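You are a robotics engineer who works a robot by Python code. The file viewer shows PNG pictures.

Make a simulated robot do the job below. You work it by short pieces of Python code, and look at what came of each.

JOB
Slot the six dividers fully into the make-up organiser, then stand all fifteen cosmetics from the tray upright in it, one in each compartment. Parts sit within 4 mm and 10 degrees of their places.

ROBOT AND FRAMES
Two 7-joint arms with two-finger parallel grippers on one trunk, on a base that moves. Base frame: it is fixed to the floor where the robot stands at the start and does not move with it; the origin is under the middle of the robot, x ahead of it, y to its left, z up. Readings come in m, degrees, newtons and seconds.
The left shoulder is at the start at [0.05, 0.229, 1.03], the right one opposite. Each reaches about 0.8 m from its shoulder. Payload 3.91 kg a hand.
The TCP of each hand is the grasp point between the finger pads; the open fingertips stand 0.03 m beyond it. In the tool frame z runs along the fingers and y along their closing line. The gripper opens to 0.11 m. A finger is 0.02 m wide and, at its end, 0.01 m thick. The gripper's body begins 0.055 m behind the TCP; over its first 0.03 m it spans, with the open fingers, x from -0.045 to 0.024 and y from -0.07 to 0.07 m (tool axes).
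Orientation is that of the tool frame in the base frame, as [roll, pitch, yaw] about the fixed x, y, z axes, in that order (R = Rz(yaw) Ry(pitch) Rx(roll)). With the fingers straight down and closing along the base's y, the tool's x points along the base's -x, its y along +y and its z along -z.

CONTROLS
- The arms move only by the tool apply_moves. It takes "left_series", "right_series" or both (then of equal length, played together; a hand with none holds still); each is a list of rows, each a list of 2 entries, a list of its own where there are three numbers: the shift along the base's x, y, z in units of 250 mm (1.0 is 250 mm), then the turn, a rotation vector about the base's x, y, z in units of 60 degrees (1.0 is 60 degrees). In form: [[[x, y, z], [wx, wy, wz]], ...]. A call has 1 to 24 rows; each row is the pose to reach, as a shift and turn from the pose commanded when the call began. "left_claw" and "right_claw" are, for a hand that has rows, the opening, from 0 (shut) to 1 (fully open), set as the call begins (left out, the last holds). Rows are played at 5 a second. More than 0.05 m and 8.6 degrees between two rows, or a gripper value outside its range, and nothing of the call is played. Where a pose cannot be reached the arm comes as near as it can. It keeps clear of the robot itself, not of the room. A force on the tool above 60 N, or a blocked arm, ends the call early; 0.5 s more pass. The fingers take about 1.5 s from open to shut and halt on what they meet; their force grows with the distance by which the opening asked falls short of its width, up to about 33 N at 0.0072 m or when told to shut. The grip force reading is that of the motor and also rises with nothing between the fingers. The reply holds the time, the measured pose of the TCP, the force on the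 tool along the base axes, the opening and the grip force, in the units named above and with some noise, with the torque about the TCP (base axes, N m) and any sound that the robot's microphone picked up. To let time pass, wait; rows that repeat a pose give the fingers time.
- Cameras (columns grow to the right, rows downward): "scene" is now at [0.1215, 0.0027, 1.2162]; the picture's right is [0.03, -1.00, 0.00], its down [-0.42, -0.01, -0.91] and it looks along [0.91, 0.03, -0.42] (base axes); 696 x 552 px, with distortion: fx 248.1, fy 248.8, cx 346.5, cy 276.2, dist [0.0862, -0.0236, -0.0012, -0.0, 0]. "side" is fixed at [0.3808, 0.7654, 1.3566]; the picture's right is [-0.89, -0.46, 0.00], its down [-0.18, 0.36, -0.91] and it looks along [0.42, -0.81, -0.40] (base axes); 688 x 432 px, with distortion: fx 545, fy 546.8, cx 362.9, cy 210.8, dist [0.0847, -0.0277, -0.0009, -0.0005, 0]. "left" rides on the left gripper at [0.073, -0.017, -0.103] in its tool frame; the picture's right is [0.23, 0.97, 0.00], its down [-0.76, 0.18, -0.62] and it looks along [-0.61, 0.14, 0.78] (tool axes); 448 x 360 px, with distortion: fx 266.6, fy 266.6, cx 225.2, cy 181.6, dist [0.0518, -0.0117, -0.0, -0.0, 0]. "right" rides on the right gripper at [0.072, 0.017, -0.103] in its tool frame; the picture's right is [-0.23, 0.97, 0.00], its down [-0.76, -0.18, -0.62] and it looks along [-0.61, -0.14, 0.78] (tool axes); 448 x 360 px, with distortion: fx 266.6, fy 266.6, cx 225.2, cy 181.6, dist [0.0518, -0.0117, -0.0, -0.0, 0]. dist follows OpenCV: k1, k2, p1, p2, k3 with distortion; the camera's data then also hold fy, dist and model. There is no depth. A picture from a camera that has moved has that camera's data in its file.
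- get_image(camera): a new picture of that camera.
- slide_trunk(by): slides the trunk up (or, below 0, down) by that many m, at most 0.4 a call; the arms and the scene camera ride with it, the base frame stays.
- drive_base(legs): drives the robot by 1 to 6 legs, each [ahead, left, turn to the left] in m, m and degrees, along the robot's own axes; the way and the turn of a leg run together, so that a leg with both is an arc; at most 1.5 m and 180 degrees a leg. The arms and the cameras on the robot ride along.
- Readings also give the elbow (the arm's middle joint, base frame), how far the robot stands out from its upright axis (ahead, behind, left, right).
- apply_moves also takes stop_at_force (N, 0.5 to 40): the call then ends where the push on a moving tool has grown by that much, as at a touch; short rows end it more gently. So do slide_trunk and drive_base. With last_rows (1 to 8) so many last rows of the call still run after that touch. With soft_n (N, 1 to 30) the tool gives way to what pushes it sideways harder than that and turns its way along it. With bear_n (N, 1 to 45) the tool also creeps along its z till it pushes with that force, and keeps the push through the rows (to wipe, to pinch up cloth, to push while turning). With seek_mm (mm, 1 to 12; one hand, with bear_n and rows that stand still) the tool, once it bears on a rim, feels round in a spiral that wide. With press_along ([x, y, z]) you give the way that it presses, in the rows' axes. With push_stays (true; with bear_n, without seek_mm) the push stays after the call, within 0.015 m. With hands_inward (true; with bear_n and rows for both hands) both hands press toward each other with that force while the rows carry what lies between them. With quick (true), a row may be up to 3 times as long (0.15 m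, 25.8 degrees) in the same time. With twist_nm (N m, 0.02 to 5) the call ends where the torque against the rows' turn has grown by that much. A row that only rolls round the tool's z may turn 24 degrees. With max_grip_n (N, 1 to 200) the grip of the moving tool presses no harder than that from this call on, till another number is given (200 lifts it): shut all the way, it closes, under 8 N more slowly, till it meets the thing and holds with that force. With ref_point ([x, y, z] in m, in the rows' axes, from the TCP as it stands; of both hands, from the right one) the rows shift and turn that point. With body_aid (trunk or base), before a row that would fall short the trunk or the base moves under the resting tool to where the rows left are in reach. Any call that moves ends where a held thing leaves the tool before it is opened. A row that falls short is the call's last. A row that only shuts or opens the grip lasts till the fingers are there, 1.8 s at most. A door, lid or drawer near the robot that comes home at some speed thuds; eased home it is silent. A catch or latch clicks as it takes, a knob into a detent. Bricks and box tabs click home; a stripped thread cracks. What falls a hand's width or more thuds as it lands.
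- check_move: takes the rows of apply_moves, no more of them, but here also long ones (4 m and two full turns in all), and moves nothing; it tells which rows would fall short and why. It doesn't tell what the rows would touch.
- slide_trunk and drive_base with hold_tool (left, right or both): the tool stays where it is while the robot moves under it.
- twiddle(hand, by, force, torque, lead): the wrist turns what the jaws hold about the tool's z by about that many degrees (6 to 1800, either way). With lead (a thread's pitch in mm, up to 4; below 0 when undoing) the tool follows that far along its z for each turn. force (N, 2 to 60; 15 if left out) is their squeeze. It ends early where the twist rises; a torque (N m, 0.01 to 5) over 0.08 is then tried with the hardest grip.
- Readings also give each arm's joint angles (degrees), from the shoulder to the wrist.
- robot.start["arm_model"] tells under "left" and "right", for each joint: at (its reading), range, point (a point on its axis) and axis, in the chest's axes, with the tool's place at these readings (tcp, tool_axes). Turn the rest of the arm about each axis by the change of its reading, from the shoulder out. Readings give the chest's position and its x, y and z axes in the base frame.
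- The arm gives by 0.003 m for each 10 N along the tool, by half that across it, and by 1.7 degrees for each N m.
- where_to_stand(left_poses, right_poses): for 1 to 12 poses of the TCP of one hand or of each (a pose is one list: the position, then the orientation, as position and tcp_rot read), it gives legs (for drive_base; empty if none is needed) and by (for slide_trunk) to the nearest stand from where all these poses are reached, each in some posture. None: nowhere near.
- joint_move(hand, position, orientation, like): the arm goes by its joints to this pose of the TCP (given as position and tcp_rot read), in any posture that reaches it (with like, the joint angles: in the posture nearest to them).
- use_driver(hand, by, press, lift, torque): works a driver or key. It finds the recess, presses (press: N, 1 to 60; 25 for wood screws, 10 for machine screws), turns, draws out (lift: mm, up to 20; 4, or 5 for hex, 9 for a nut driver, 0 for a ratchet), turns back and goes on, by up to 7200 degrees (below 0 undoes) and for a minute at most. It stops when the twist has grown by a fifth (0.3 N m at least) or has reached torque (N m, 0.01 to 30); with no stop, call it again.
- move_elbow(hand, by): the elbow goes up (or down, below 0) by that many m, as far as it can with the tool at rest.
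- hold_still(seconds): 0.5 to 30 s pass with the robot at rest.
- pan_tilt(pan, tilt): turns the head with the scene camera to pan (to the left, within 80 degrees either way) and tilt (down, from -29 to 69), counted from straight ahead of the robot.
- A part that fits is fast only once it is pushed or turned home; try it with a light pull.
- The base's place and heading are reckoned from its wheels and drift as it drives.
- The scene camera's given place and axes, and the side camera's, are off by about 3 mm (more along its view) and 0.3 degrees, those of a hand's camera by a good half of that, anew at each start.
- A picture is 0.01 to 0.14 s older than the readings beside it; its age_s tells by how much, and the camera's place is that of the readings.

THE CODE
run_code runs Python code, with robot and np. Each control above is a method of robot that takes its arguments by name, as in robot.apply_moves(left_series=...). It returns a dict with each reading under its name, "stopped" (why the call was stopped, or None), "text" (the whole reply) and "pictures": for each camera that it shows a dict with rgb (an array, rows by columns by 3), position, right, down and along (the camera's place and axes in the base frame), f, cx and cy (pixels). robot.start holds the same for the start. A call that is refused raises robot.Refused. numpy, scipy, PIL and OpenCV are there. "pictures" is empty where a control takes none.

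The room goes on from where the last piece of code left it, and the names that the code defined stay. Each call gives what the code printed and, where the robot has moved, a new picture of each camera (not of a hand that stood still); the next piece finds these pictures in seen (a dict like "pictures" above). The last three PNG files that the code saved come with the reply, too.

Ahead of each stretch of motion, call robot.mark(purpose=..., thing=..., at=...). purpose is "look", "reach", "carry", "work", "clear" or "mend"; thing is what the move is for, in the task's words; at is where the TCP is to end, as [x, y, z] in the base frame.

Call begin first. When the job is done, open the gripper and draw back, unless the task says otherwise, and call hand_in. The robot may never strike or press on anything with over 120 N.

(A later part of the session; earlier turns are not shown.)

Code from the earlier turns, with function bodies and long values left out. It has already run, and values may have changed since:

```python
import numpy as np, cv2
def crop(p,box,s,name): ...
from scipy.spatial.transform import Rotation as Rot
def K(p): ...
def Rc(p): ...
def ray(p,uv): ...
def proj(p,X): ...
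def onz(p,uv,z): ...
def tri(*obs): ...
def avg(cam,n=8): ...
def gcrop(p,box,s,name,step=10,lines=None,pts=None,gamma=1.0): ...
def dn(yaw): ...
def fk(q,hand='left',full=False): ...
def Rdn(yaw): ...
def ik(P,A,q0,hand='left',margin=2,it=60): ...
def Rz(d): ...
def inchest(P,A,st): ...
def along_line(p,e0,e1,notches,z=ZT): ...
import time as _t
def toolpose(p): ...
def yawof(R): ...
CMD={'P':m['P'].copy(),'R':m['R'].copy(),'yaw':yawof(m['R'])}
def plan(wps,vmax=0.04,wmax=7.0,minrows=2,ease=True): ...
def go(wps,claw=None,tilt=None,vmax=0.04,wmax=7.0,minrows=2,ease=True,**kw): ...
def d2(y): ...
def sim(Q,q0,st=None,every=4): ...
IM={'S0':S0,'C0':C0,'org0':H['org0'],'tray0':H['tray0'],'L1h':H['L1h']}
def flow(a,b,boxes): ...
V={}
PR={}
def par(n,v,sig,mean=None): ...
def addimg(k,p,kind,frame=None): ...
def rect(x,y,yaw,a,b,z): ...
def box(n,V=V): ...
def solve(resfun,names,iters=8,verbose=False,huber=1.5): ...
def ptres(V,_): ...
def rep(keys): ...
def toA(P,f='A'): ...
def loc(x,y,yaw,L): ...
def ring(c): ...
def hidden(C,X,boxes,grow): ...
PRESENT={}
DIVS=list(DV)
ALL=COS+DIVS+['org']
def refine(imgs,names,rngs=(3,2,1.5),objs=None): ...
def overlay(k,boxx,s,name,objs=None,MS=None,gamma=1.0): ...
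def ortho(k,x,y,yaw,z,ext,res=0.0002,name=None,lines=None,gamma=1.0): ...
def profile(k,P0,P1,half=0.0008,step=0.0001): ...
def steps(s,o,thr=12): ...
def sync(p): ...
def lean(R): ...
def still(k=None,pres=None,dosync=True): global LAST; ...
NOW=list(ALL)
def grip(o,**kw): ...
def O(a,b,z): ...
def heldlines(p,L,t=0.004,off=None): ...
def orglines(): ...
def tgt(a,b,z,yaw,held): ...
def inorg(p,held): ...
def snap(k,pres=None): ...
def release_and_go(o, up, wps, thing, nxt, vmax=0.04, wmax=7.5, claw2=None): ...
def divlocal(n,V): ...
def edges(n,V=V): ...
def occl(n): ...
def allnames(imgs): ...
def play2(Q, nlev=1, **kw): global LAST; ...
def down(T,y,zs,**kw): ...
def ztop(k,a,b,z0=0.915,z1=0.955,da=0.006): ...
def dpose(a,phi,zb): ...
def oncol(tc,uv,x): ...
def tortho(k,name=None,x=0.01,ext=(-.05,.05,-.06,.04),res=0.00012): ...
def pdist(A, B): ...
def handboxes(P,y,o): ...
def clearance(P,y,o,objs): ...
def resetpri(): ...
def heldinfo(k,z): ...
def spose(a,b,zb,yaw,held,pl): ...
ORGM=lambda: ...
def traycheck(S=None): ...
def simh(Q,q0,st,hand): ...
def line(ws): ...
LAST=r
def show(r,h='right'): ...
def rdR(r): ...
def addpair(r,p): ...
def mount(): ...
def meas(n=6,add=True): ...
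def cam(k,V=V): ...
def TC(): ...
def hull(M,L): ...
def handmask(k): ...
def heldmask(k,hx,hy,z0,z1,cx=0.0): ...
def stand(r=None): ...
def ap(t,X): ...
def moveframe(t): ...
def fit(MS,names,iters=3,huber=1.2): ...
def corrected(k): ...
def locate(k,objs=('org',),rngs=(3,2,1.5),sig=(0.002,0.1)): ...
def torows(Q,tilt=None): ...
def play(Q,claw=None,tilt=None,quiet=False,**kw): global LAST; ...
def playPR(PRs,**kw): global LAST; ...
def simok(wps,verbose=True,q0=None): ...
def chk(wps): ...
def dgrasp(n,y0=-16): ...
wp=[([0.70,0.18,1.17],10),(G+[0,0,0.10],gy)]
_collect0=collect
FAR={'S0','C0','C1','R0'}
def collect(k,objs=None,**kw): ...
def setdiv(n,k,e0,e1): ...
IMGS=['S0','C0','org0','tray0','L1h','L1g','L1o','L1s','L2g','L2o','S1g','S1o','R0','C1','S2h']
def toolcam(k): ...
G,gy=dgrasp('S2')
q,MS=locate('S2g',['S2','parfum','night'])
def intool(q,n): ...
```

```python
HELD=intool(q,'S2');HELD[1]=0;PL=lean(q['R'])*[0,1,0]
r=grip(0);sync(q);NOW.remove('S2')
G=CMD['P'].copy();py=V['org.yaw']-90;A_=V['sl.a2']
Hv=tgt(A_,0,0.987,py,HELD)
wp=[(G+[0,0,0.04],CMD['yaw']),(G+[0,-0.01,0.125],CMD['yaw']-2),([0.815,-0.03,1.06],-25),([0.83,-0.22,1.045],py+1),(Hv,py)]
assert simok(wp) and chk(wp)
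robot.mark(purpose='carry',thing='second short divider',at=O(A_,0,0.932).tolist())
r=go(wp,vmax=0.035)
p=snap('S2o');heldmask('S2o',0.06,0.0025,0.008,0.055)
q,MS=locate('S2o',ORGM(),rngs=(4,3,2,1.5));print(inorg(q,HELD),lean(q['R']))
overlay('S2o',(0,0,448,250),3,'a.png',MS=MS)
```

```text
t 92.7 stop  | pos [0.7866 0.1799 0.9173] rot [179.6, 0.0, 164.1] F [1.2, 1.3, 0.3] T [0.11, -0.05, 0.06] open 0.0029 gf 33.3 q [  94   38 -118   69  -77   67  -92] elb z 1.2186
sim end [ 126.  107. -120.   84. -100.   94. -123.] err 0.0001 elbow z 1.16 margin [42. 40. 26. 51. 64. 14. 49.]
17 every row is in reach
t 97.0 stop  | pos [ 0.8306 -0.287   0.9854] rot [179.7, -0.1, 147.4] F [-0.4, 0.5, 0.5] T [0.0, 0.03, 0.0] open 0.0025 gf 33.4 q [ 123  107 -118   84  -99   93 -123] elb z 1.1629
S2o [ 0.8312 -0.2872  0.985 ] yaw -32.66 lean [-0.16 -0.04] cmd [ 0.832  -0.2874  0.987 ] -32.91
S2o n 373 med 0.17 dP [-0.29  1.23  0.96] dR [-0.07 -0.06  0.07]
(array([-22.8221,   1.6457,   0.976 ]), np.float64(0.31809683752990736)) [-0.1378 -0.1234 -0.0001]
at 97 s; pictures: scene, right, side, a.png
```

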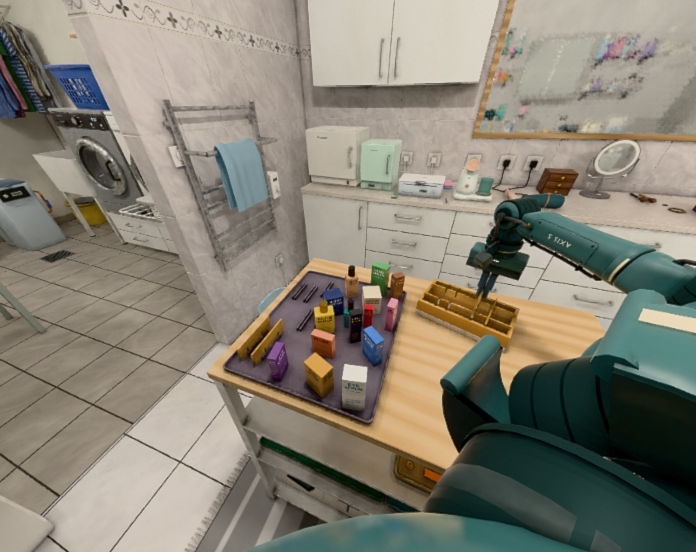

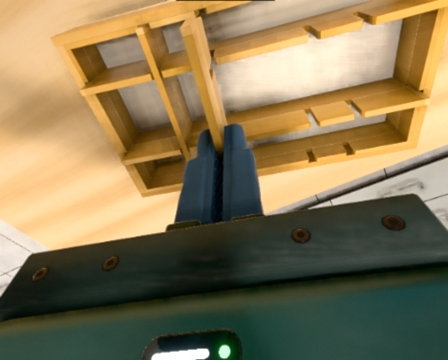

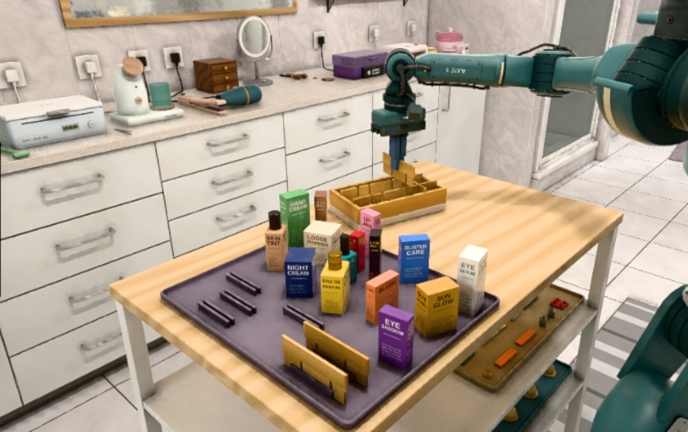

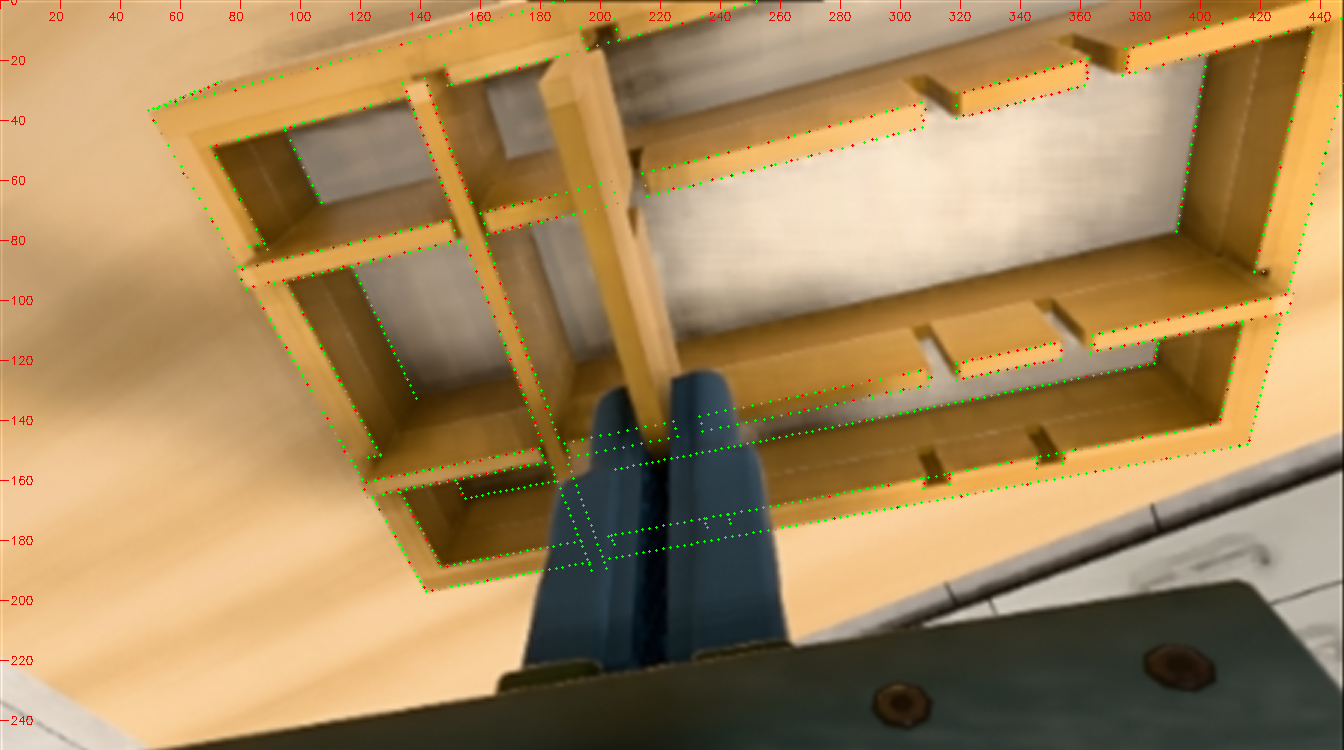

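```python
IMGS+=['S2g','S2o']
resetpri();sd,MS=refine(IMGS,allnames(IMGS),rngs=(2,1.5))
rep(['heR','B','S2g_','S2o_','org.','S2.','S3.','S1@','L1@','L2@','dv'])
q=corrected('S2g');HELD=intool(q,'S2');PL=lean(q['R'])*[0,1,0];print(HELD,PL)
heldinfo('S2g',HELD[2]);heldinfo('S2o',HELD[2])
q=corrected('S2o');print(inorg(q,HELD),lean(q['R']))
```

```text
n 4225 median px 0.15873509851901668
heR ['0.0002', '-0.0000', '-0.0047', '-0.0002', '-0.0003', '-0.0010']
B ['0.0014', '-0.0016', '-0.0274']
S2g_ ['0.0002', '-0.0000', '-0.0003', '0.0003', '0.0005', '0.0002']
S2o_ ['-0.0001', '-0.0001', '-0.0002', '-0.0004', '0.0006', '-0.0006']
org. ['0.8434', '-0.2677', '57.0563', '0.2268', '0.1297', '0.9124', '0.0080', '0.8778', '0.0067']
S2. ['0.7867', '0.1798', '-15.8381']
S3. ['0.6940', '0.2478', '164.3304']
S1@ ['-0.0579']
L1@ ['-0.0212', '-0.0002']
L2@ ['0.0338', '-0.0001']
dv ['0.9080', '0.0042', '0.2165', '0.1199', '0.0064', '0.9224']
[0.0015 0.0008 0.0094] [-0.     -0.1603 -0.    ]
 y 0.05 [(-1.5, 90), (2.6, -46), (3.7, 7), (5.1, -37), (6.6, -72)]
 y 0.04 [(-1.5, 119), (2.7, -34), (3.8, 6), (5.1, -77), (6.5, -46), (7.5, 11)]
 y 0.03 [(-1.5, 150), (2.7, -38), (3.9, 6), (5.3, -54), (6.5, -54), (7.6, 6)]
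 y 0.02 [(-1.4, 122), (2.6, -19), (5.2, -51), (6.6, -48)]
 x [(58.5, 14), (61.5, -86), (64.7, 7)]
 y 0.05 [(-2.9, 16), (1.1, 29), (3.8, -10), (5.8, -87), (7.3, 33)]
 y 0.04 [(-7.6, 8), (1.1, 35), (2.5, 12), (3.7, -32), (4.7, 21), (5.8, -12)]
 y 0.03 [(-7.4, 9), (-5.6, -5), (-3.0, 19), (1.0, 40), (2.6, 10), (3.9, -15), (6.0, -30)]
 y 0.02 [(-3.1, 44), (1.0, 23), (3.8, -19), (5.8, -39)]
 x [(58.6, 28), (61.6, 16), (63.0, -27), (63.8, 37), (65.4, -21)]
(array([-22.2072,   1.2977,   0.9757]), np.float64(0.3275289497693734)) [-0.1627 -0.0608 -0.0001]
at 97 s; pictures: none, as the robot has not moved
```

```python
PR['heR2']=(0,0.0035)
HELD=np.array([0.0016,-0.00098,0.0094]);Hb=HELD+[0,0,0.044]
def enter_short(k,A_,q):
    sync(q)
    r=playPR([spose(A_,0,z,py,Hb,PL) for z in(0.9285,0.925,0.920,0.914,0.909,0.9035)],stop_at_force=6)
    p=snap(k);heldmask(k,0.06,0.0025,HELD[2]-.001,HELD[2]+.045,HELD[0])
    q,MS=locate(k,ORGM());print(inorg(q,Hb),lean(q['R']));return r,q
def push_short(k,A_,q):
    sync(q)
    r=playPR([spose(A_,0,z,py,Hb,PL) for z in np.arange(0.9025,0.872,-0.0035)],stop_at_force=8)
    p=snap(k);heldmask(k,0.06,0.0025,HELD[2]-.001,HELD[2]+.045,HELD[0])
    q,MS=locate(k,ORGM());print(inorg(q,Hb),lean(q['R']));return r,q
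py=V['org.yaw']-90;A_=V['sl.a2']-0.0001
r,q=enter_short('S2p',A_,q)
e=inorg(q,Hb)[0]
if not r['stopped'] and abs(e[0]-A_*1000)<1 and abs(e[1])<1.2:
    r,q=push_short('S2s',A_,q);heldinfo('S2s',HELD[2])
gcrop(avg('side'),(320,150,460,235),9,'b.png')
```

```text
t 98.6 stop  | pos [ 0.8316 -0.2863  0.9564] rot [179.7, 0.0, 146.8] F [2.2, -0.8, 0.5] T [-0.01, -0.01, -0.02] open 0.0025 gf 32.5 q [ 123  107 -123   83  -99   88 -123] elb z 1.1625
S2p [ 0.8313 -0.2859  0.9569] yaw -33.19 lean [-0.15 -0.14] cmd [ 0.8323 -0.2874  0.9569] -32.94
S2p n 163 med 0.16 dP [-0.1   0.08  0.06] dR [-0.04 -0.08  0.12]
(array([-22.6918,   1.6983,   0.9036]), np.float64(-0.1247441756534613)) [-0.157  -0.2316 -0.0003]
at 99 s; pictures: scene, right, side, b.png
```

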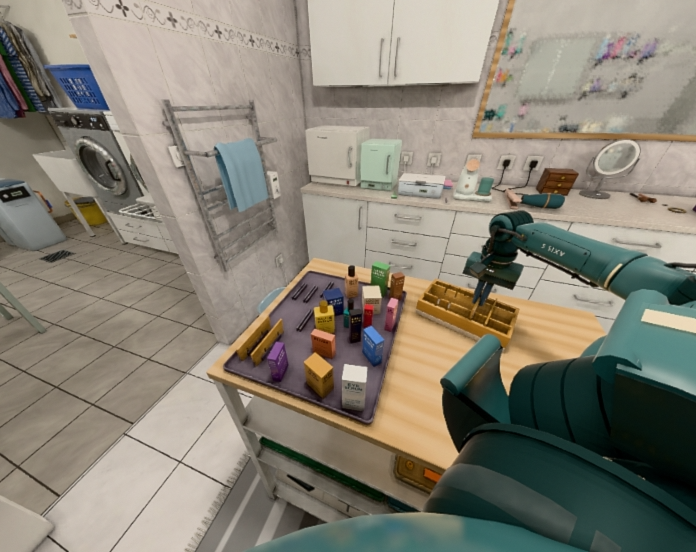

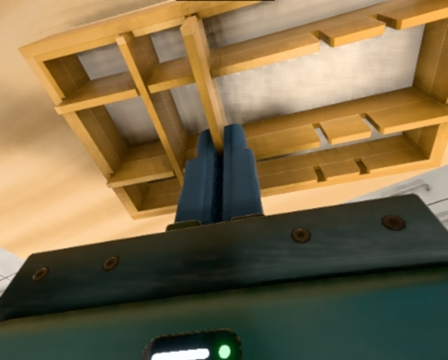

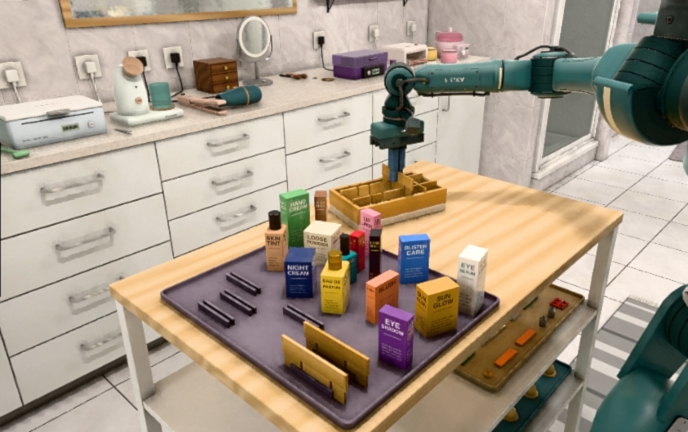

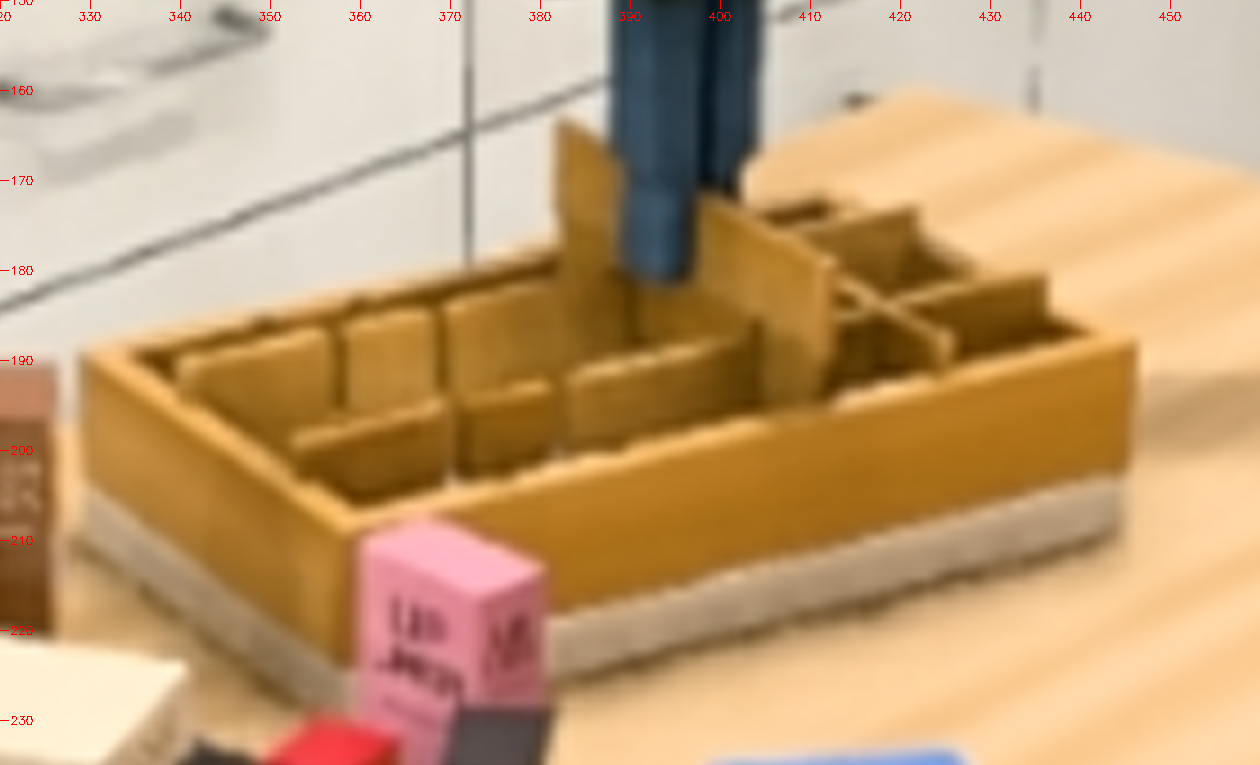

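```python
sync(q)
r=playPR([spose(A_,-0.0002,z,py,Hb,PL) for z in(0.903,0.9022)])
p=snap('S2q');heldmask('S2q',0.06,0.0025,HELD[2]-.001,HELD[2]+.045,HELD[0])
q,MS=locate('S2q',ORGM());e=inorg(q,Hb)[0];print(inorg(q,Hb),lean(q['R']))
def push_short(k,A_,q,b=0.0):
    sync(q);z0=inorg(q,Hb)[0][2]
    r=playPR([spose(A_,b,z,py,Hb,PL) for z in np.arange(z0-0.0015,0.872,-0.0035)],stop_at_force=8)
    p=snap(k);heldmask(k,0.06,0.0025,HELD[2]-.001,HELD[2]+.045,HELD[0])
    q,MS=locate(k,ORGM());print(inorg(q,Hb),lean(q['R']));return r,q
if abs(e[0]-A_*1000)<1 and abs(e[1])<0.9:
    r,q=push_short('S2s',A_,q);heldinfo('S2s',HELD[2])
gcrop(avg('side'),(320,150,460,235),9,'b.png')
```

```text
t 99.4 stop  | pos [ 0.8323 -0.2878  0.9549] rot [-179.9, 0.1, 147.0] F [-0.7, 0.4, 0.0] T [-0.01, -0.03, -0.02] open 0.0025 gf 32.8 q [ 123  106 -123   82  -99   87 -123] elb z 1.1631
S2q [ 0.8331 -0.2877  0.9558] yaw -33.13 lean [ 0.24 -0.26] cmd [ 0.8325 -0.2875  0.9556] -32.94
S2q n 366 med 0.14 dP [ 0.41 -0.57 -0.71] dR [ 0.1  -0.02 -0.02]
(array([-23.7624,  -1.491 ,   0.9017]), np.float64(-0.2083529346352151)) [ 0.1438 -0.2188  0.0003]
at 99 s; pictures: scene, side, b.png
```

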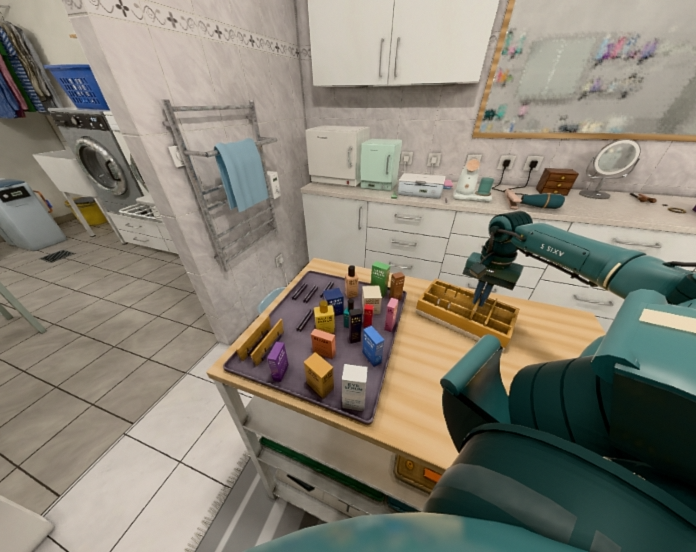

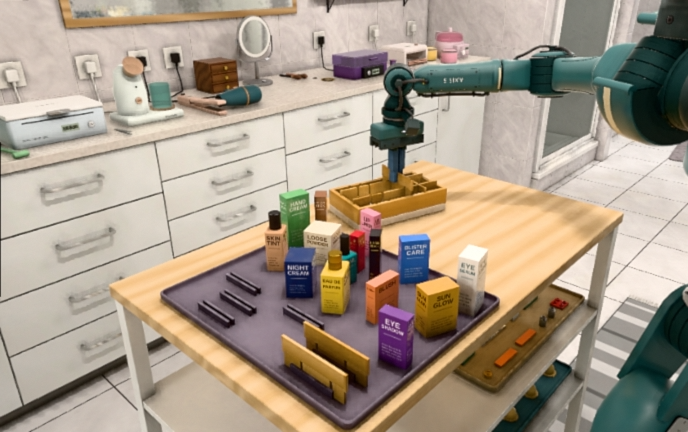

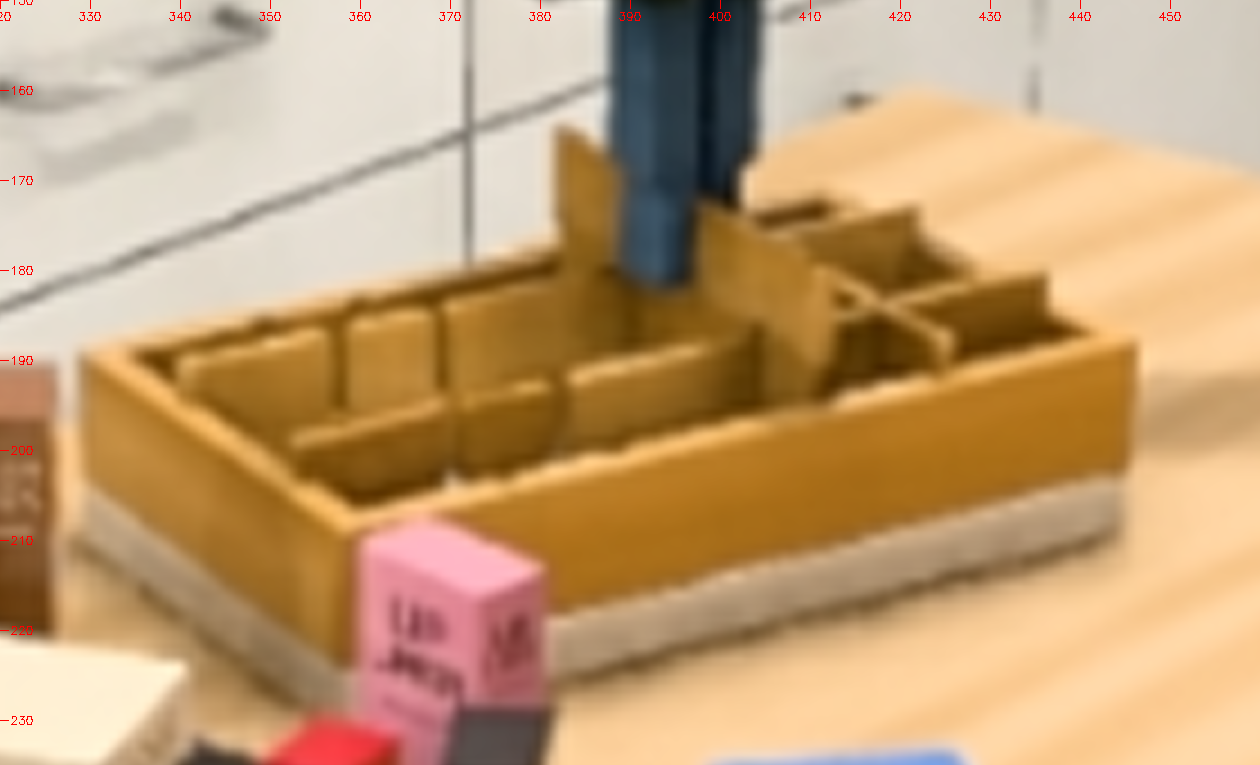

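```python
def locate(k,objs=('org',),rngs=(3,2,1.5),sig=(0.002,0.1),starts=None,verbose=True):
    names=['%s_c%d'%(k,i) for i in range(6)]
    for i,n in enumerate(names): PR[n]=(0,sig[0] if i<3 else np.radians(sig[1]))
    best=None
    for s in starts or [(0,0),(.0018,0),(-.0018,0),(0,.0018),(0,-.0018)]:
        for n in names: V[n]=0.0
        V[names[0]],V[names[1]]=float(s[0]),float(s[1])
        for rg in rngs:
            MS=collect(k,list(objs),rng=rg)
            if not MS: break
            sd,res=fit(MS,names,iters=2)
        if not MS: continue
        sc=np.sum(np.exp(-0.5*(res/0.8)**2))
        if best is None or sc>best[0]: best=(sc,[V[n] for n in names],MS,res)
    sc,vals,MS,res=best;V.update(zip(names,vals));q=corrected(k);p=IM[k]
    if verbose: print(k,'n',len(res),'score %.0f'%sc,'med %.2f'%(np.median(np.abs(res))*.6),'dP',np.round((q['P']-p['P'])*1000,2),'dR',np.round(Rot.from_matrix(q['R']@p['R'].T).as_rotvec(degrees=True),2))
    return q,MS
t0=_t.time()
for k in('S2o','S2p','S2q'):
    q,MS=locate(k,ORGM());print(inorg(q,Hb),lean(q['R']))
print(_t.time()-t0)
overlay('S2q',(0,0,448,250),3,'a.png',MS=MS)
```

```text
S2o n 380 score 354 med 0.13 dP [-0.15  0.08  0.17] dR [-0.02 -0.04  0.05]
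(array([-23.8892,   1.298 ,   0.9318]), np.float64(0.33076072758407804)) [-0.1666 -0.076  -0.0001]
S2p n 363 score 337 med 0.13 dP [ 1.65 -1.    0.25] dR [ 0.03  0.03 -0.  ]
(array([-22.645 ,  -0.2342,   0.9038]), np.float64(-0.2529172981553245)) [-0.1619 -0.098  -0.0001]
S2q n 367 score 334 med 0.14 dP [ 0.4  -0.58 -0.72] dR [ 0.1  -0.02 -0.02]
(array([-23.7686,  -1.4952,   0.9017]), np.float64(-0.20918164073772516)) [ 0.1432 -0.2207  0.0003]
2.519533634185791
at 99 s; pictures: a.png
```

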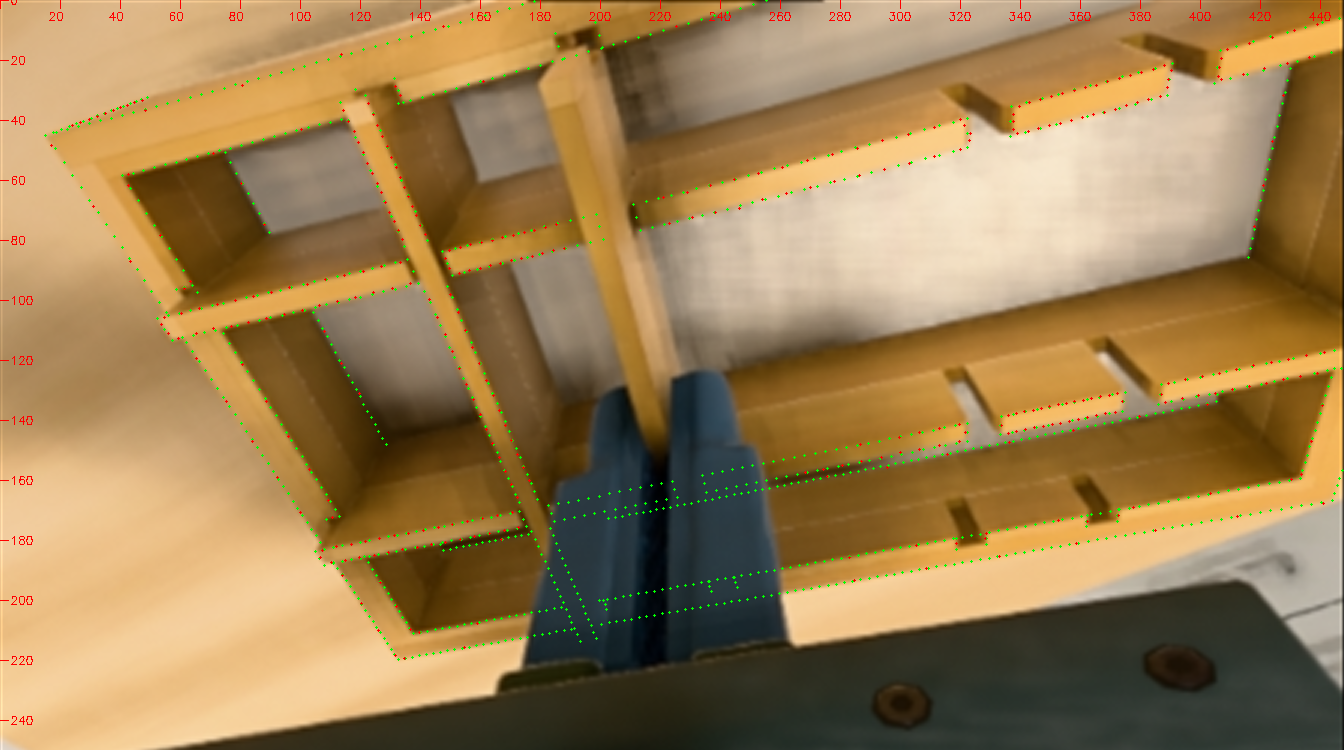

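```python
sync(q)
r=playPR([spose(A_,0.0003,z,py,Hb,PL) for z in [0.9016,0.9005]+list(np.arange(0.898,0.872,-0.0035))],stop_at_force=8)
p=snap('S2s');heldmask('S2s',0.06,0.0025,HELD[2]-.001,HELD[2]+.045,HELD[0])
q,MS=locate('S2s',ORGM());print(inorg(q,Hb),lean(q['R']));heldinfo('S2s',HELD[2])
gcrop(avg('side'),(320,150,460,235),9,'b.png')
```

```text
t 101.1 stop stopped in row 6 (right hand): the force on the tool changed | pos [ 0.8311 -0.2873  0.9509] rot [180.0, 0.0, 147.3] F [0.0, -0.3, 1.0] T [0.03, 0.08, -0.02] open 0.0025 gf 31.9 q [ 122  106 -124   82  -98   86 -123] elb z 1.1634
S2s [ 0.8323 -0.2874  0.9503] yaw -32.80 lean [-0.03 -0.04] cmd [ 0.8321 -0.2872  0.9509] -32.94
S2s n 351 score 290 med 0.21 dP [ 0.45 -0.37 -0.45] dR [ 0.17  0.06 -0.02]
(array([-23.4393,  -0.314 ,   0.8965]), np.float64(0.12258666080566627)) [-0.1461  0.1038  0.0001]
 y 0.05 [(-3.1, 24), (1.1, 12), (3.7, -23), (5.7, -23)]
 y 0.04 [(-7.2, -8), (-5.6, -6), (-3.1, 35), (1.0, 6), (3.6, -46), (4.7, 21), (6.0, -5), (7.2, 13)]
 y 0.03 [(-3.7, -7), (1.0, 41), (3.8, -18), (5.8, -9), (7.6, 7)]
 y 0.02 [(-6.0, -7), (-3.2, 28), (0.9, 26), (3.8, -17), (5.8, -19)]
 x [(58.4, 27), (61.4, 8), (63.5, -48), (64.4, 29), (67.1, 7)]
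at 101 s; pictures: scene, right, side, b.png
```

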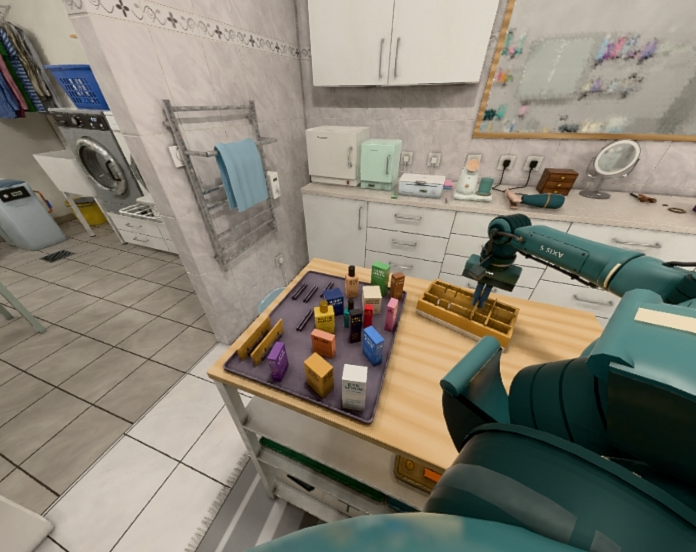

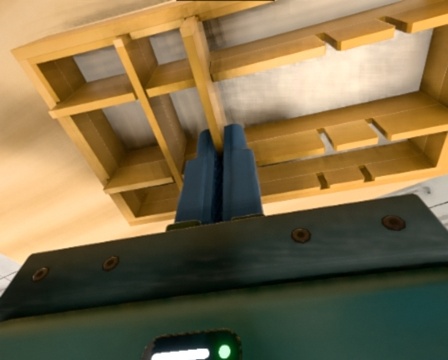

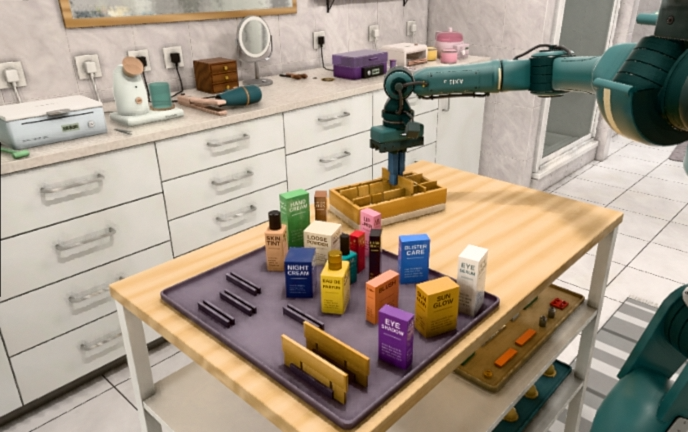

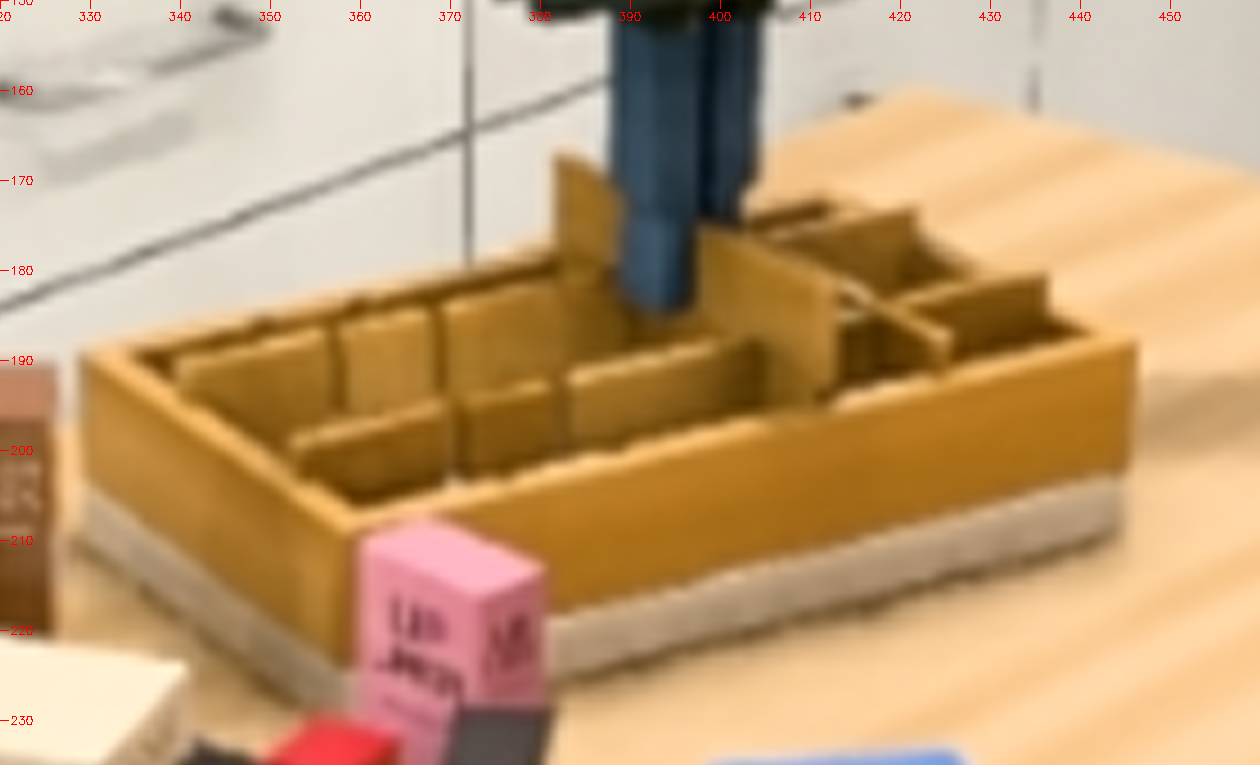

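```python
CMD['P'][2]=q['P'][2]
r=playPR([spose(A_,-0.0008,z,py,Hb,PL) for z in [0.8972,0.8968]+list(np.arange(0.894,0.872,-0.0035))],stop_at_force=8)
p=snap('S2t');heldmask('S2t',0.06,0.0025,HELD[2]-.001,HELD[2]+.045,HELD[0])
q,MS=locate('S2t',ORGM());print(inorg(q,Hb),lean(q['R']));heldinfo('S2t',HELD[2])
gcrop(avg('side'),(320,150,460,235),9,'b.png')
```

```text
t 103.7 stop stopped in row 9 (right hand): the force on the tool changed | pos [ 0.8308 -0.2869  0.9317] rot [179.8, 0.4, 147.3] F [-1.3, 0.1, 3.0] T [-0.07, -0.06, -0.06] open 0.0025 gf 32.7 q [ 120  106 -127   82  -97   82 -123] elb z 1.1657
S2t [ 0.8332 -0.2871  0.931 ] yaw -32.77 lean [-0.03 -0.42] cmd [ 0.833  -0.2878  0.9317] -32.94
S2t n 305 score 272 med 0.14 dP [-0.11 -0.59  0.01] dR [ 0.04 -0.02 -0.12]
(array([-23.2879,  -1.0639,   0.8776]), np.float64(0.054064291315711444)) [-0.0791 -0.4127 -0.0003]
 y 0.05 [(-3.0, 32), (0.5, -8), (3.7, -18), (5.6, -27)]
 y 0.04 [(-5.1, -14), (-3.1, 72), (-0.5, -5), (1.0, -55), (2.2, 8), (6.7, 8)]
 y 0.03 [(-7.3, -8), (-4.2, -5), (-2.9, 8), (1.3, 24), (4.9, -21), (6.0, 5), (7.4, 12)]
 y 0.02 [(-5.9, -13), (-4.4, -8), (-3.1, 40), (1.0, 29), (3.8, -21), (5.7, -21)]
 x [(58.4, 29), (61.3, -51), (63.0, 36), (65.8, 11), (67.5, 31)]
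at 104 s; pictures: scene, right, side, b.png
```

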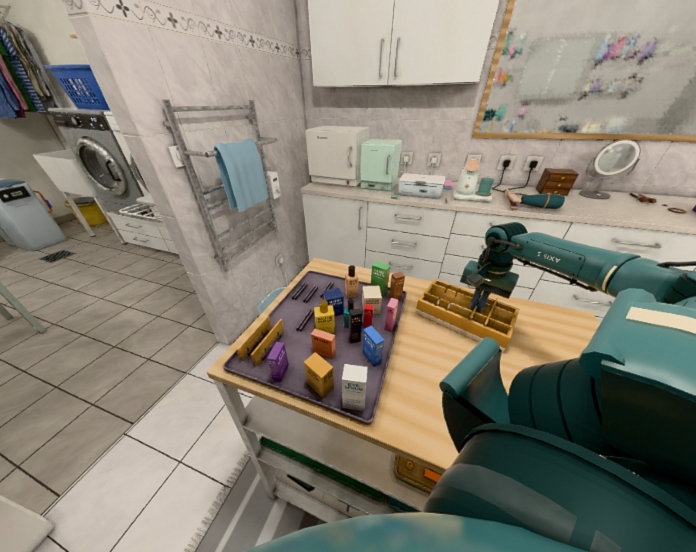

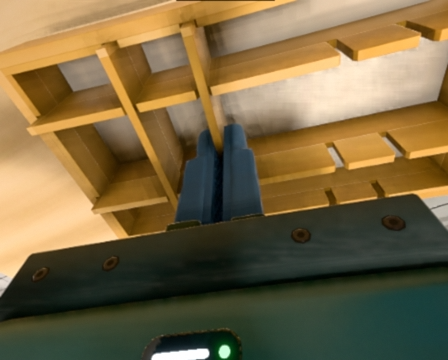

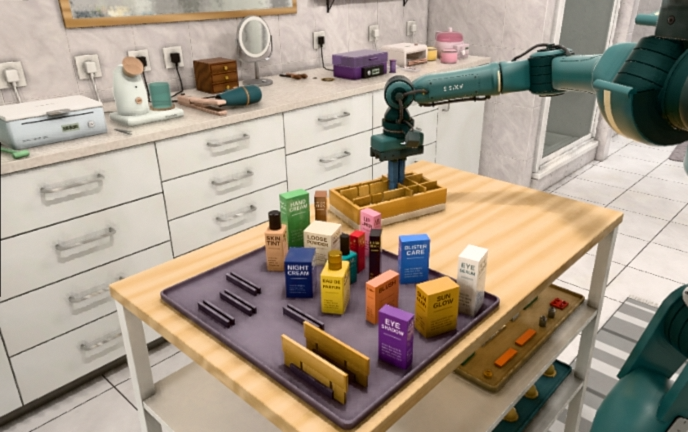

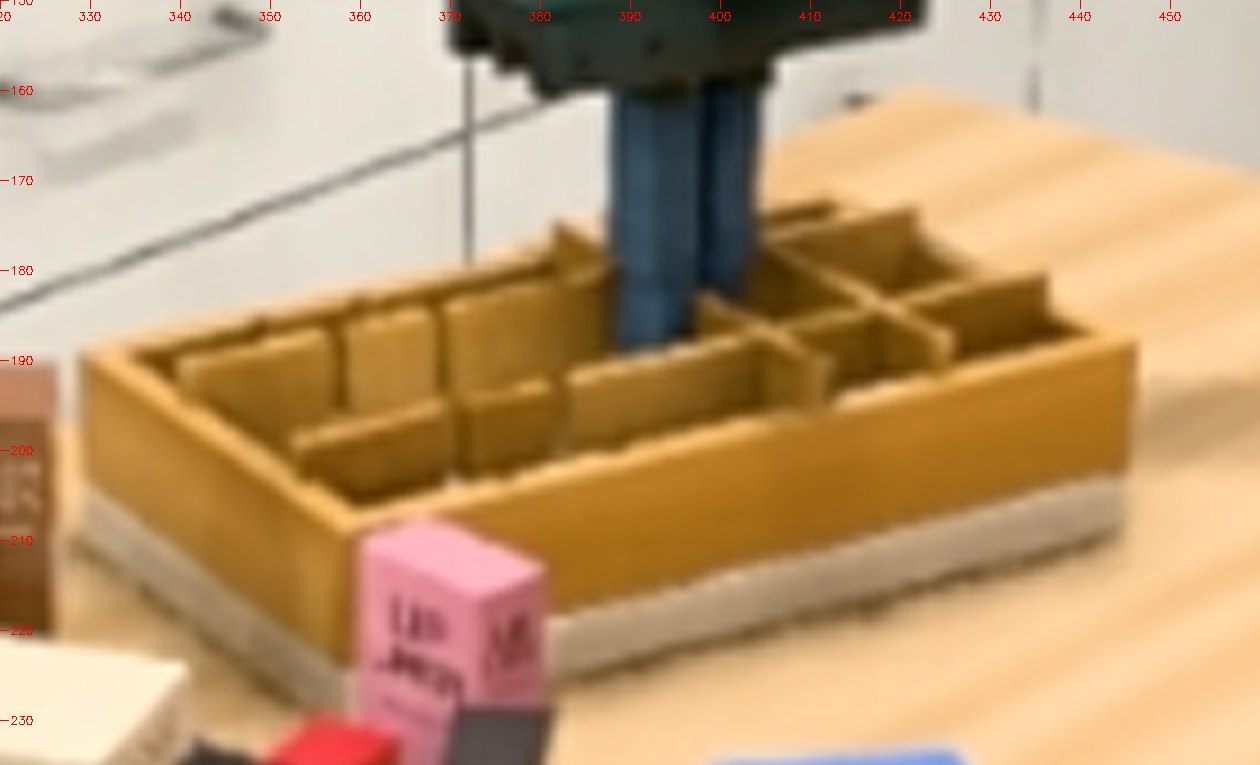

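```python
par('S2@.c',-0.0234,.0006);NOW.append('S2@')
X=onz(cam('S2g'),(298.7,23.8),V['dv.z']);c=X-d2(-15.8)*V['dv.LS']/2;print(c,V['S3.x'],V['S3.y']);dd=c[:2]-[V['S3.x'],V['S3.y']]
par('S3.x',c[0],.002);par('S3.y',c[1],.002);par('S3.yaw',164.2,.5);par('S4.x',V['S4.x']+dd[0]*.7,.003);par('S4.y',V['S4.y']+dd[1]*.7,.003);par('S4.yaw',-15.8,.5)
sync(q);P=CMD['P'].copy();G,gy=dgrasp('S4')
wp=[(P+[-0.005,0.02,0.105],py+2),([0.785,0.0,1.05],-25),(G+[0.008,-0.03,0.10],gy-1),(G+[0,0,0.045],gy),(G,gy)]
assert simok([(P+[0,0,0.04],py)]+wp)
r=release_and_go(0.018,0.04,wp,'second short divider','third short divider',vmax=0.038,claw2=0.024)
p=snap('S4g')
def endsfit(n,k):
    names=[n+'.x',n+'.y',n+'.yaw'];best=None;x0=[V[a] for a in names]
    for da in(0,-.002,.002,-.004,.004):
        for db in(0,-.0015,.0015):
            c=loc(x0[0],x0[1],x0[2],[da,db,0]);V[names[0]],V[names[1]],V[names[2]]=c[0],c[1],x0[2]
            for rg in(3,1.5):
                MS=collect(k,[n],rng=rg)
                if MS: sd,res=fit(MS,names,iters=2)
            if not MS: continue
            idx,ts,u,nr,wt=MS[k,n];sc=np.sum(np.exp(-0.5*(res/0.8)**2)*wt*np.where(idx>=2,3,1))
            if best is None or sc>best[0]: best=(sc,[V[a] for a in names],MS)
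    V.update(zip(names,best[1]));return best[2]
MS=endsfit('S4','S4g');q=corrected('S4g')
print('divider in tool',intool(q,'S4'),yawof(q['R'])-V['S4.yaw'],lean(q['R']));heldinfo('S4g',intool(q,'S4')[2])
overlay('S4g',(0,0,330,250),3.9,'a.png',MS=MS)
```

```text
[0.6913 0.2488 0.908 ] 0.6939788436612926 0.247803870694964
sim end [  91.   19. -115.   61.  -76.   69.  -81.] err 0.0001 elbow z 1.17 margin [46. 42. 24. 46. 65. 14. 49.]
t 109.4 stop  | pos [0.7002 0.2877 0.9159] rot [-179.7, -0.6, 164.2] F [0.2, 0.1, 0.1] T [-0.02, -0.01, -0.03] open 0.0236 gf 0.1 q [  90   20 -114   61  -77   70  -81] elb z 1.2083
S4g [0.7015 0.2868 0.9154] yaw -15.77 lean [0.41 0.44] cmd [0.7023 0.2864 0.916 ] -15.80
divider in tool [-0.0012 -0.0004  0.0074] 0.041268170184730835 [ 0.4111  0.4351 -0.0016]
 y 0.05 [(-2.4, 145), (1.8, -58), (3.7, -19), (6.6, -58)]
 y 0.04 [(-2.4, 153), (1.8, -51), (4.4, -60), (6.0, -29), (7.1, 7)]
 y 0.03 [(-2.5, 138), (1.7, -31), (3.7, -21), (6.0, -53), (7.2, 6)]
 y 0.02 [(-2.5, 110), (1.4, -14), (4.0, -35), (6.1, -33)]
 x [(55.7, -40), (58.8, -86), (62.3, 11), (66.9, 4)]
at 109 s; pictures: scene, right, side, a.png
```

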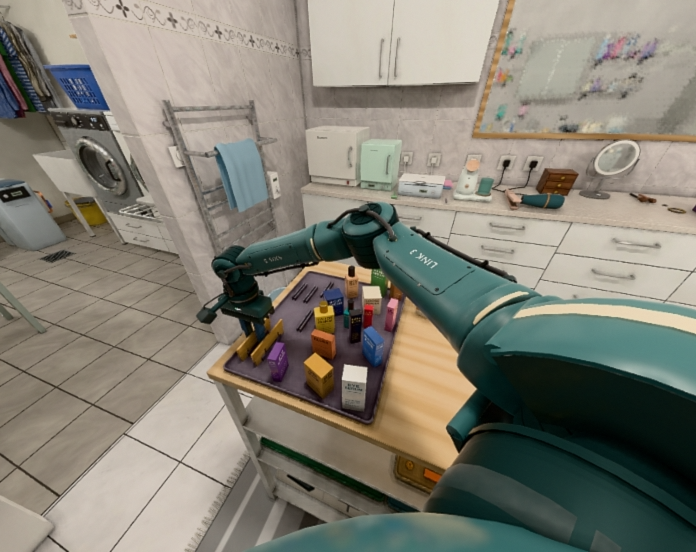

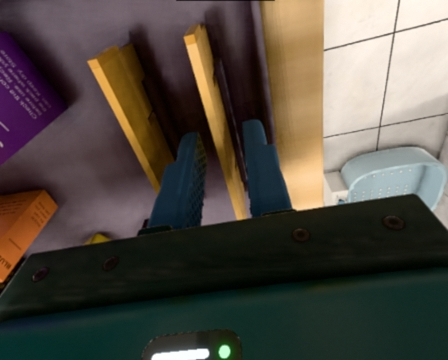

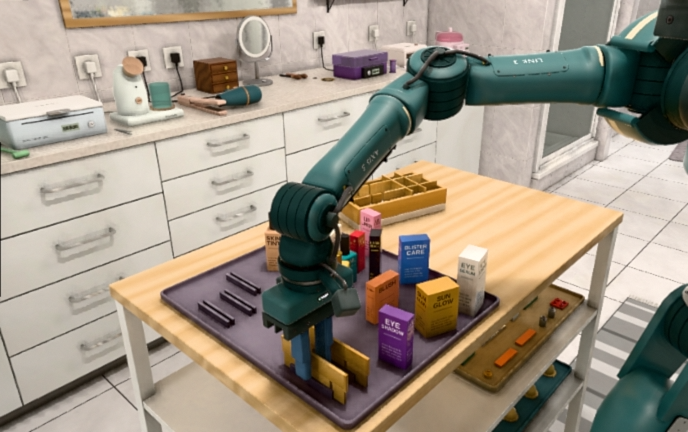

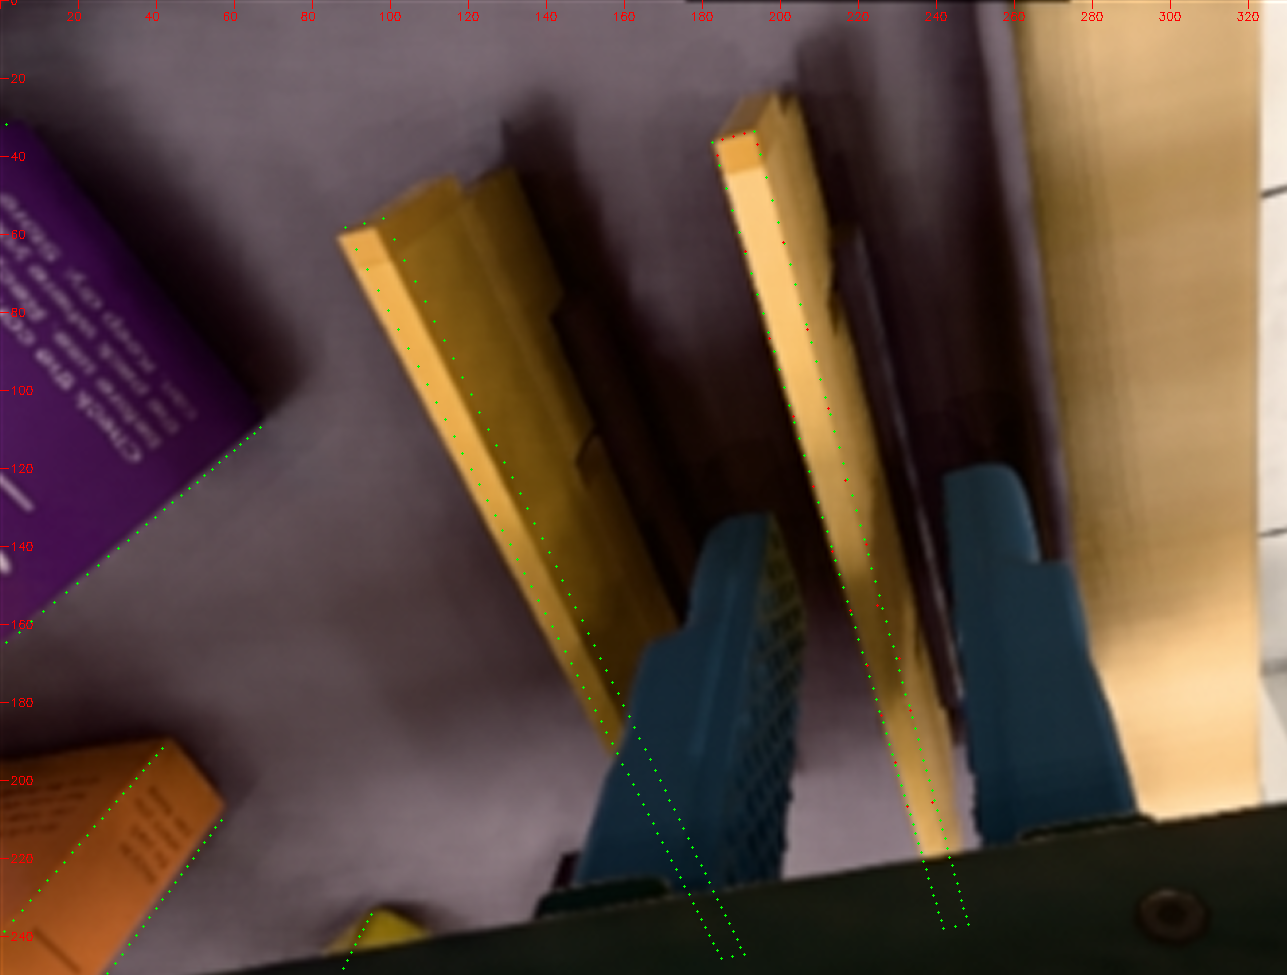

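```python
def setheld(q,n):
    global HELD,PL,Hb
    HELD=intool(q,n);HELD[1]=-0.00098;PL=lean(q['R'])*[0,1,0];Hb=HELD+Rot.from_rotvec(PL,degrees=True).inv().apply([0,0,0.044])
setheld(q,'S4')
r=grip(0);sync(q);NOW.remove('S4')
G=CMD['P'].copy();py=V['org.yaw']-90;A_=V['sl.a1']-0.0001
Hv=spose(A_,-0.0005,0.932,py,Hb,PL)[0]
wp=[(G+[0,0,0.04],CMD['yaw']),(G+[0.003,-0.012,0.125],CMD['yaw']-2),([0.78,0.03,1.06],-25),([0.845,-0.175,1.045],py+1),(Hv,py)]
assert simok(wp) and chk(wp)
robot.mark(purpose='carry',thing='third short divider',at=O(A_,0,0.930).tolist())
r=go(wp,vmax=0.038,tilt=PL)
p=snap('S4o');heldmask('S4o',0.06,0.0025,HELD[2]-.001,HELD[2]+.045,HELD[0])
q,MS=locate('S4o',ORGM());print(inorg(q,Hb),lean(q['R']));heldinfo('S4o',HELD[2])
overlay('S4o',(0,0,448,250),3,'a.png',MS=MS)
```

```text
t 110.1 stop  | pos [0.7003 0.2879 0.9158] rot [-179.8, -0.6, 164.2] F [0.9, 0.3, 0.3] T [0.01, 0.0, -0.03] open 0.0033 gf 33.2 q [  90   20 -114   61  -77   70  -81] elb z 1.2083
sim end [ 118.   95. -122.   78.  -91.   86. -119.] err 0.0001 elbow z 1.20 margin [48. 44. 25. 48. 72. 20. 53.]
19 every row is in reach
t 114.6 stop  | pos [ 0.8607 -0.2373  0.9845] rot [179.5, -0.5, 147.4] F [1.0, -0.2, -0.6] T [0.03, 0.0, -0.03] open 0.0031 gf 33.4 q [ 114   96 -117   79  -91   86 -119] elb z 1.1975
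S4o [ 0.86   -0.2364  0.984 ] yaw -32.63 lean [-0.41  0.43] cmd [ 0.8631 -0.236   0.9834] -32.94
S4o n 461 score 418 med 0.15 dP [ 1.9  -1.3  -0.13] dR [-0.   -0.02  0.  ]
(array([34.6826, -0.4572,  0.9325]), np.float64(0.3190258860906141)) [-0.4214  0.4106  0.0015]
 y 0.05 [(-2.9, 52), (1.0, -16), (2.8, -9), (3.8, 6), (6.2, -56)]
 y 0.04 [(0.9, -12), (3.8, -41), (4.9, 35), (7.5, 9)]
 y 0.03 [(-3.0, 24), (0.5, -7), (2.8, -5), (3.8, 10), (5.8, -17)]
 y 0.02 [(-7.6, -6), (-4.6, -7), (-3.1, 83), (-1.6, -5), (0.8, -12), (2.4, -12), (4.3, -6), (5.8, -33)]
 x [(55.8, -51), (59.1, 12), (61.5, -42), (62.5, 83), (64.7, 15), (67.5, -13)]
at 115 s; pictures: scene, right, side, a.png
```

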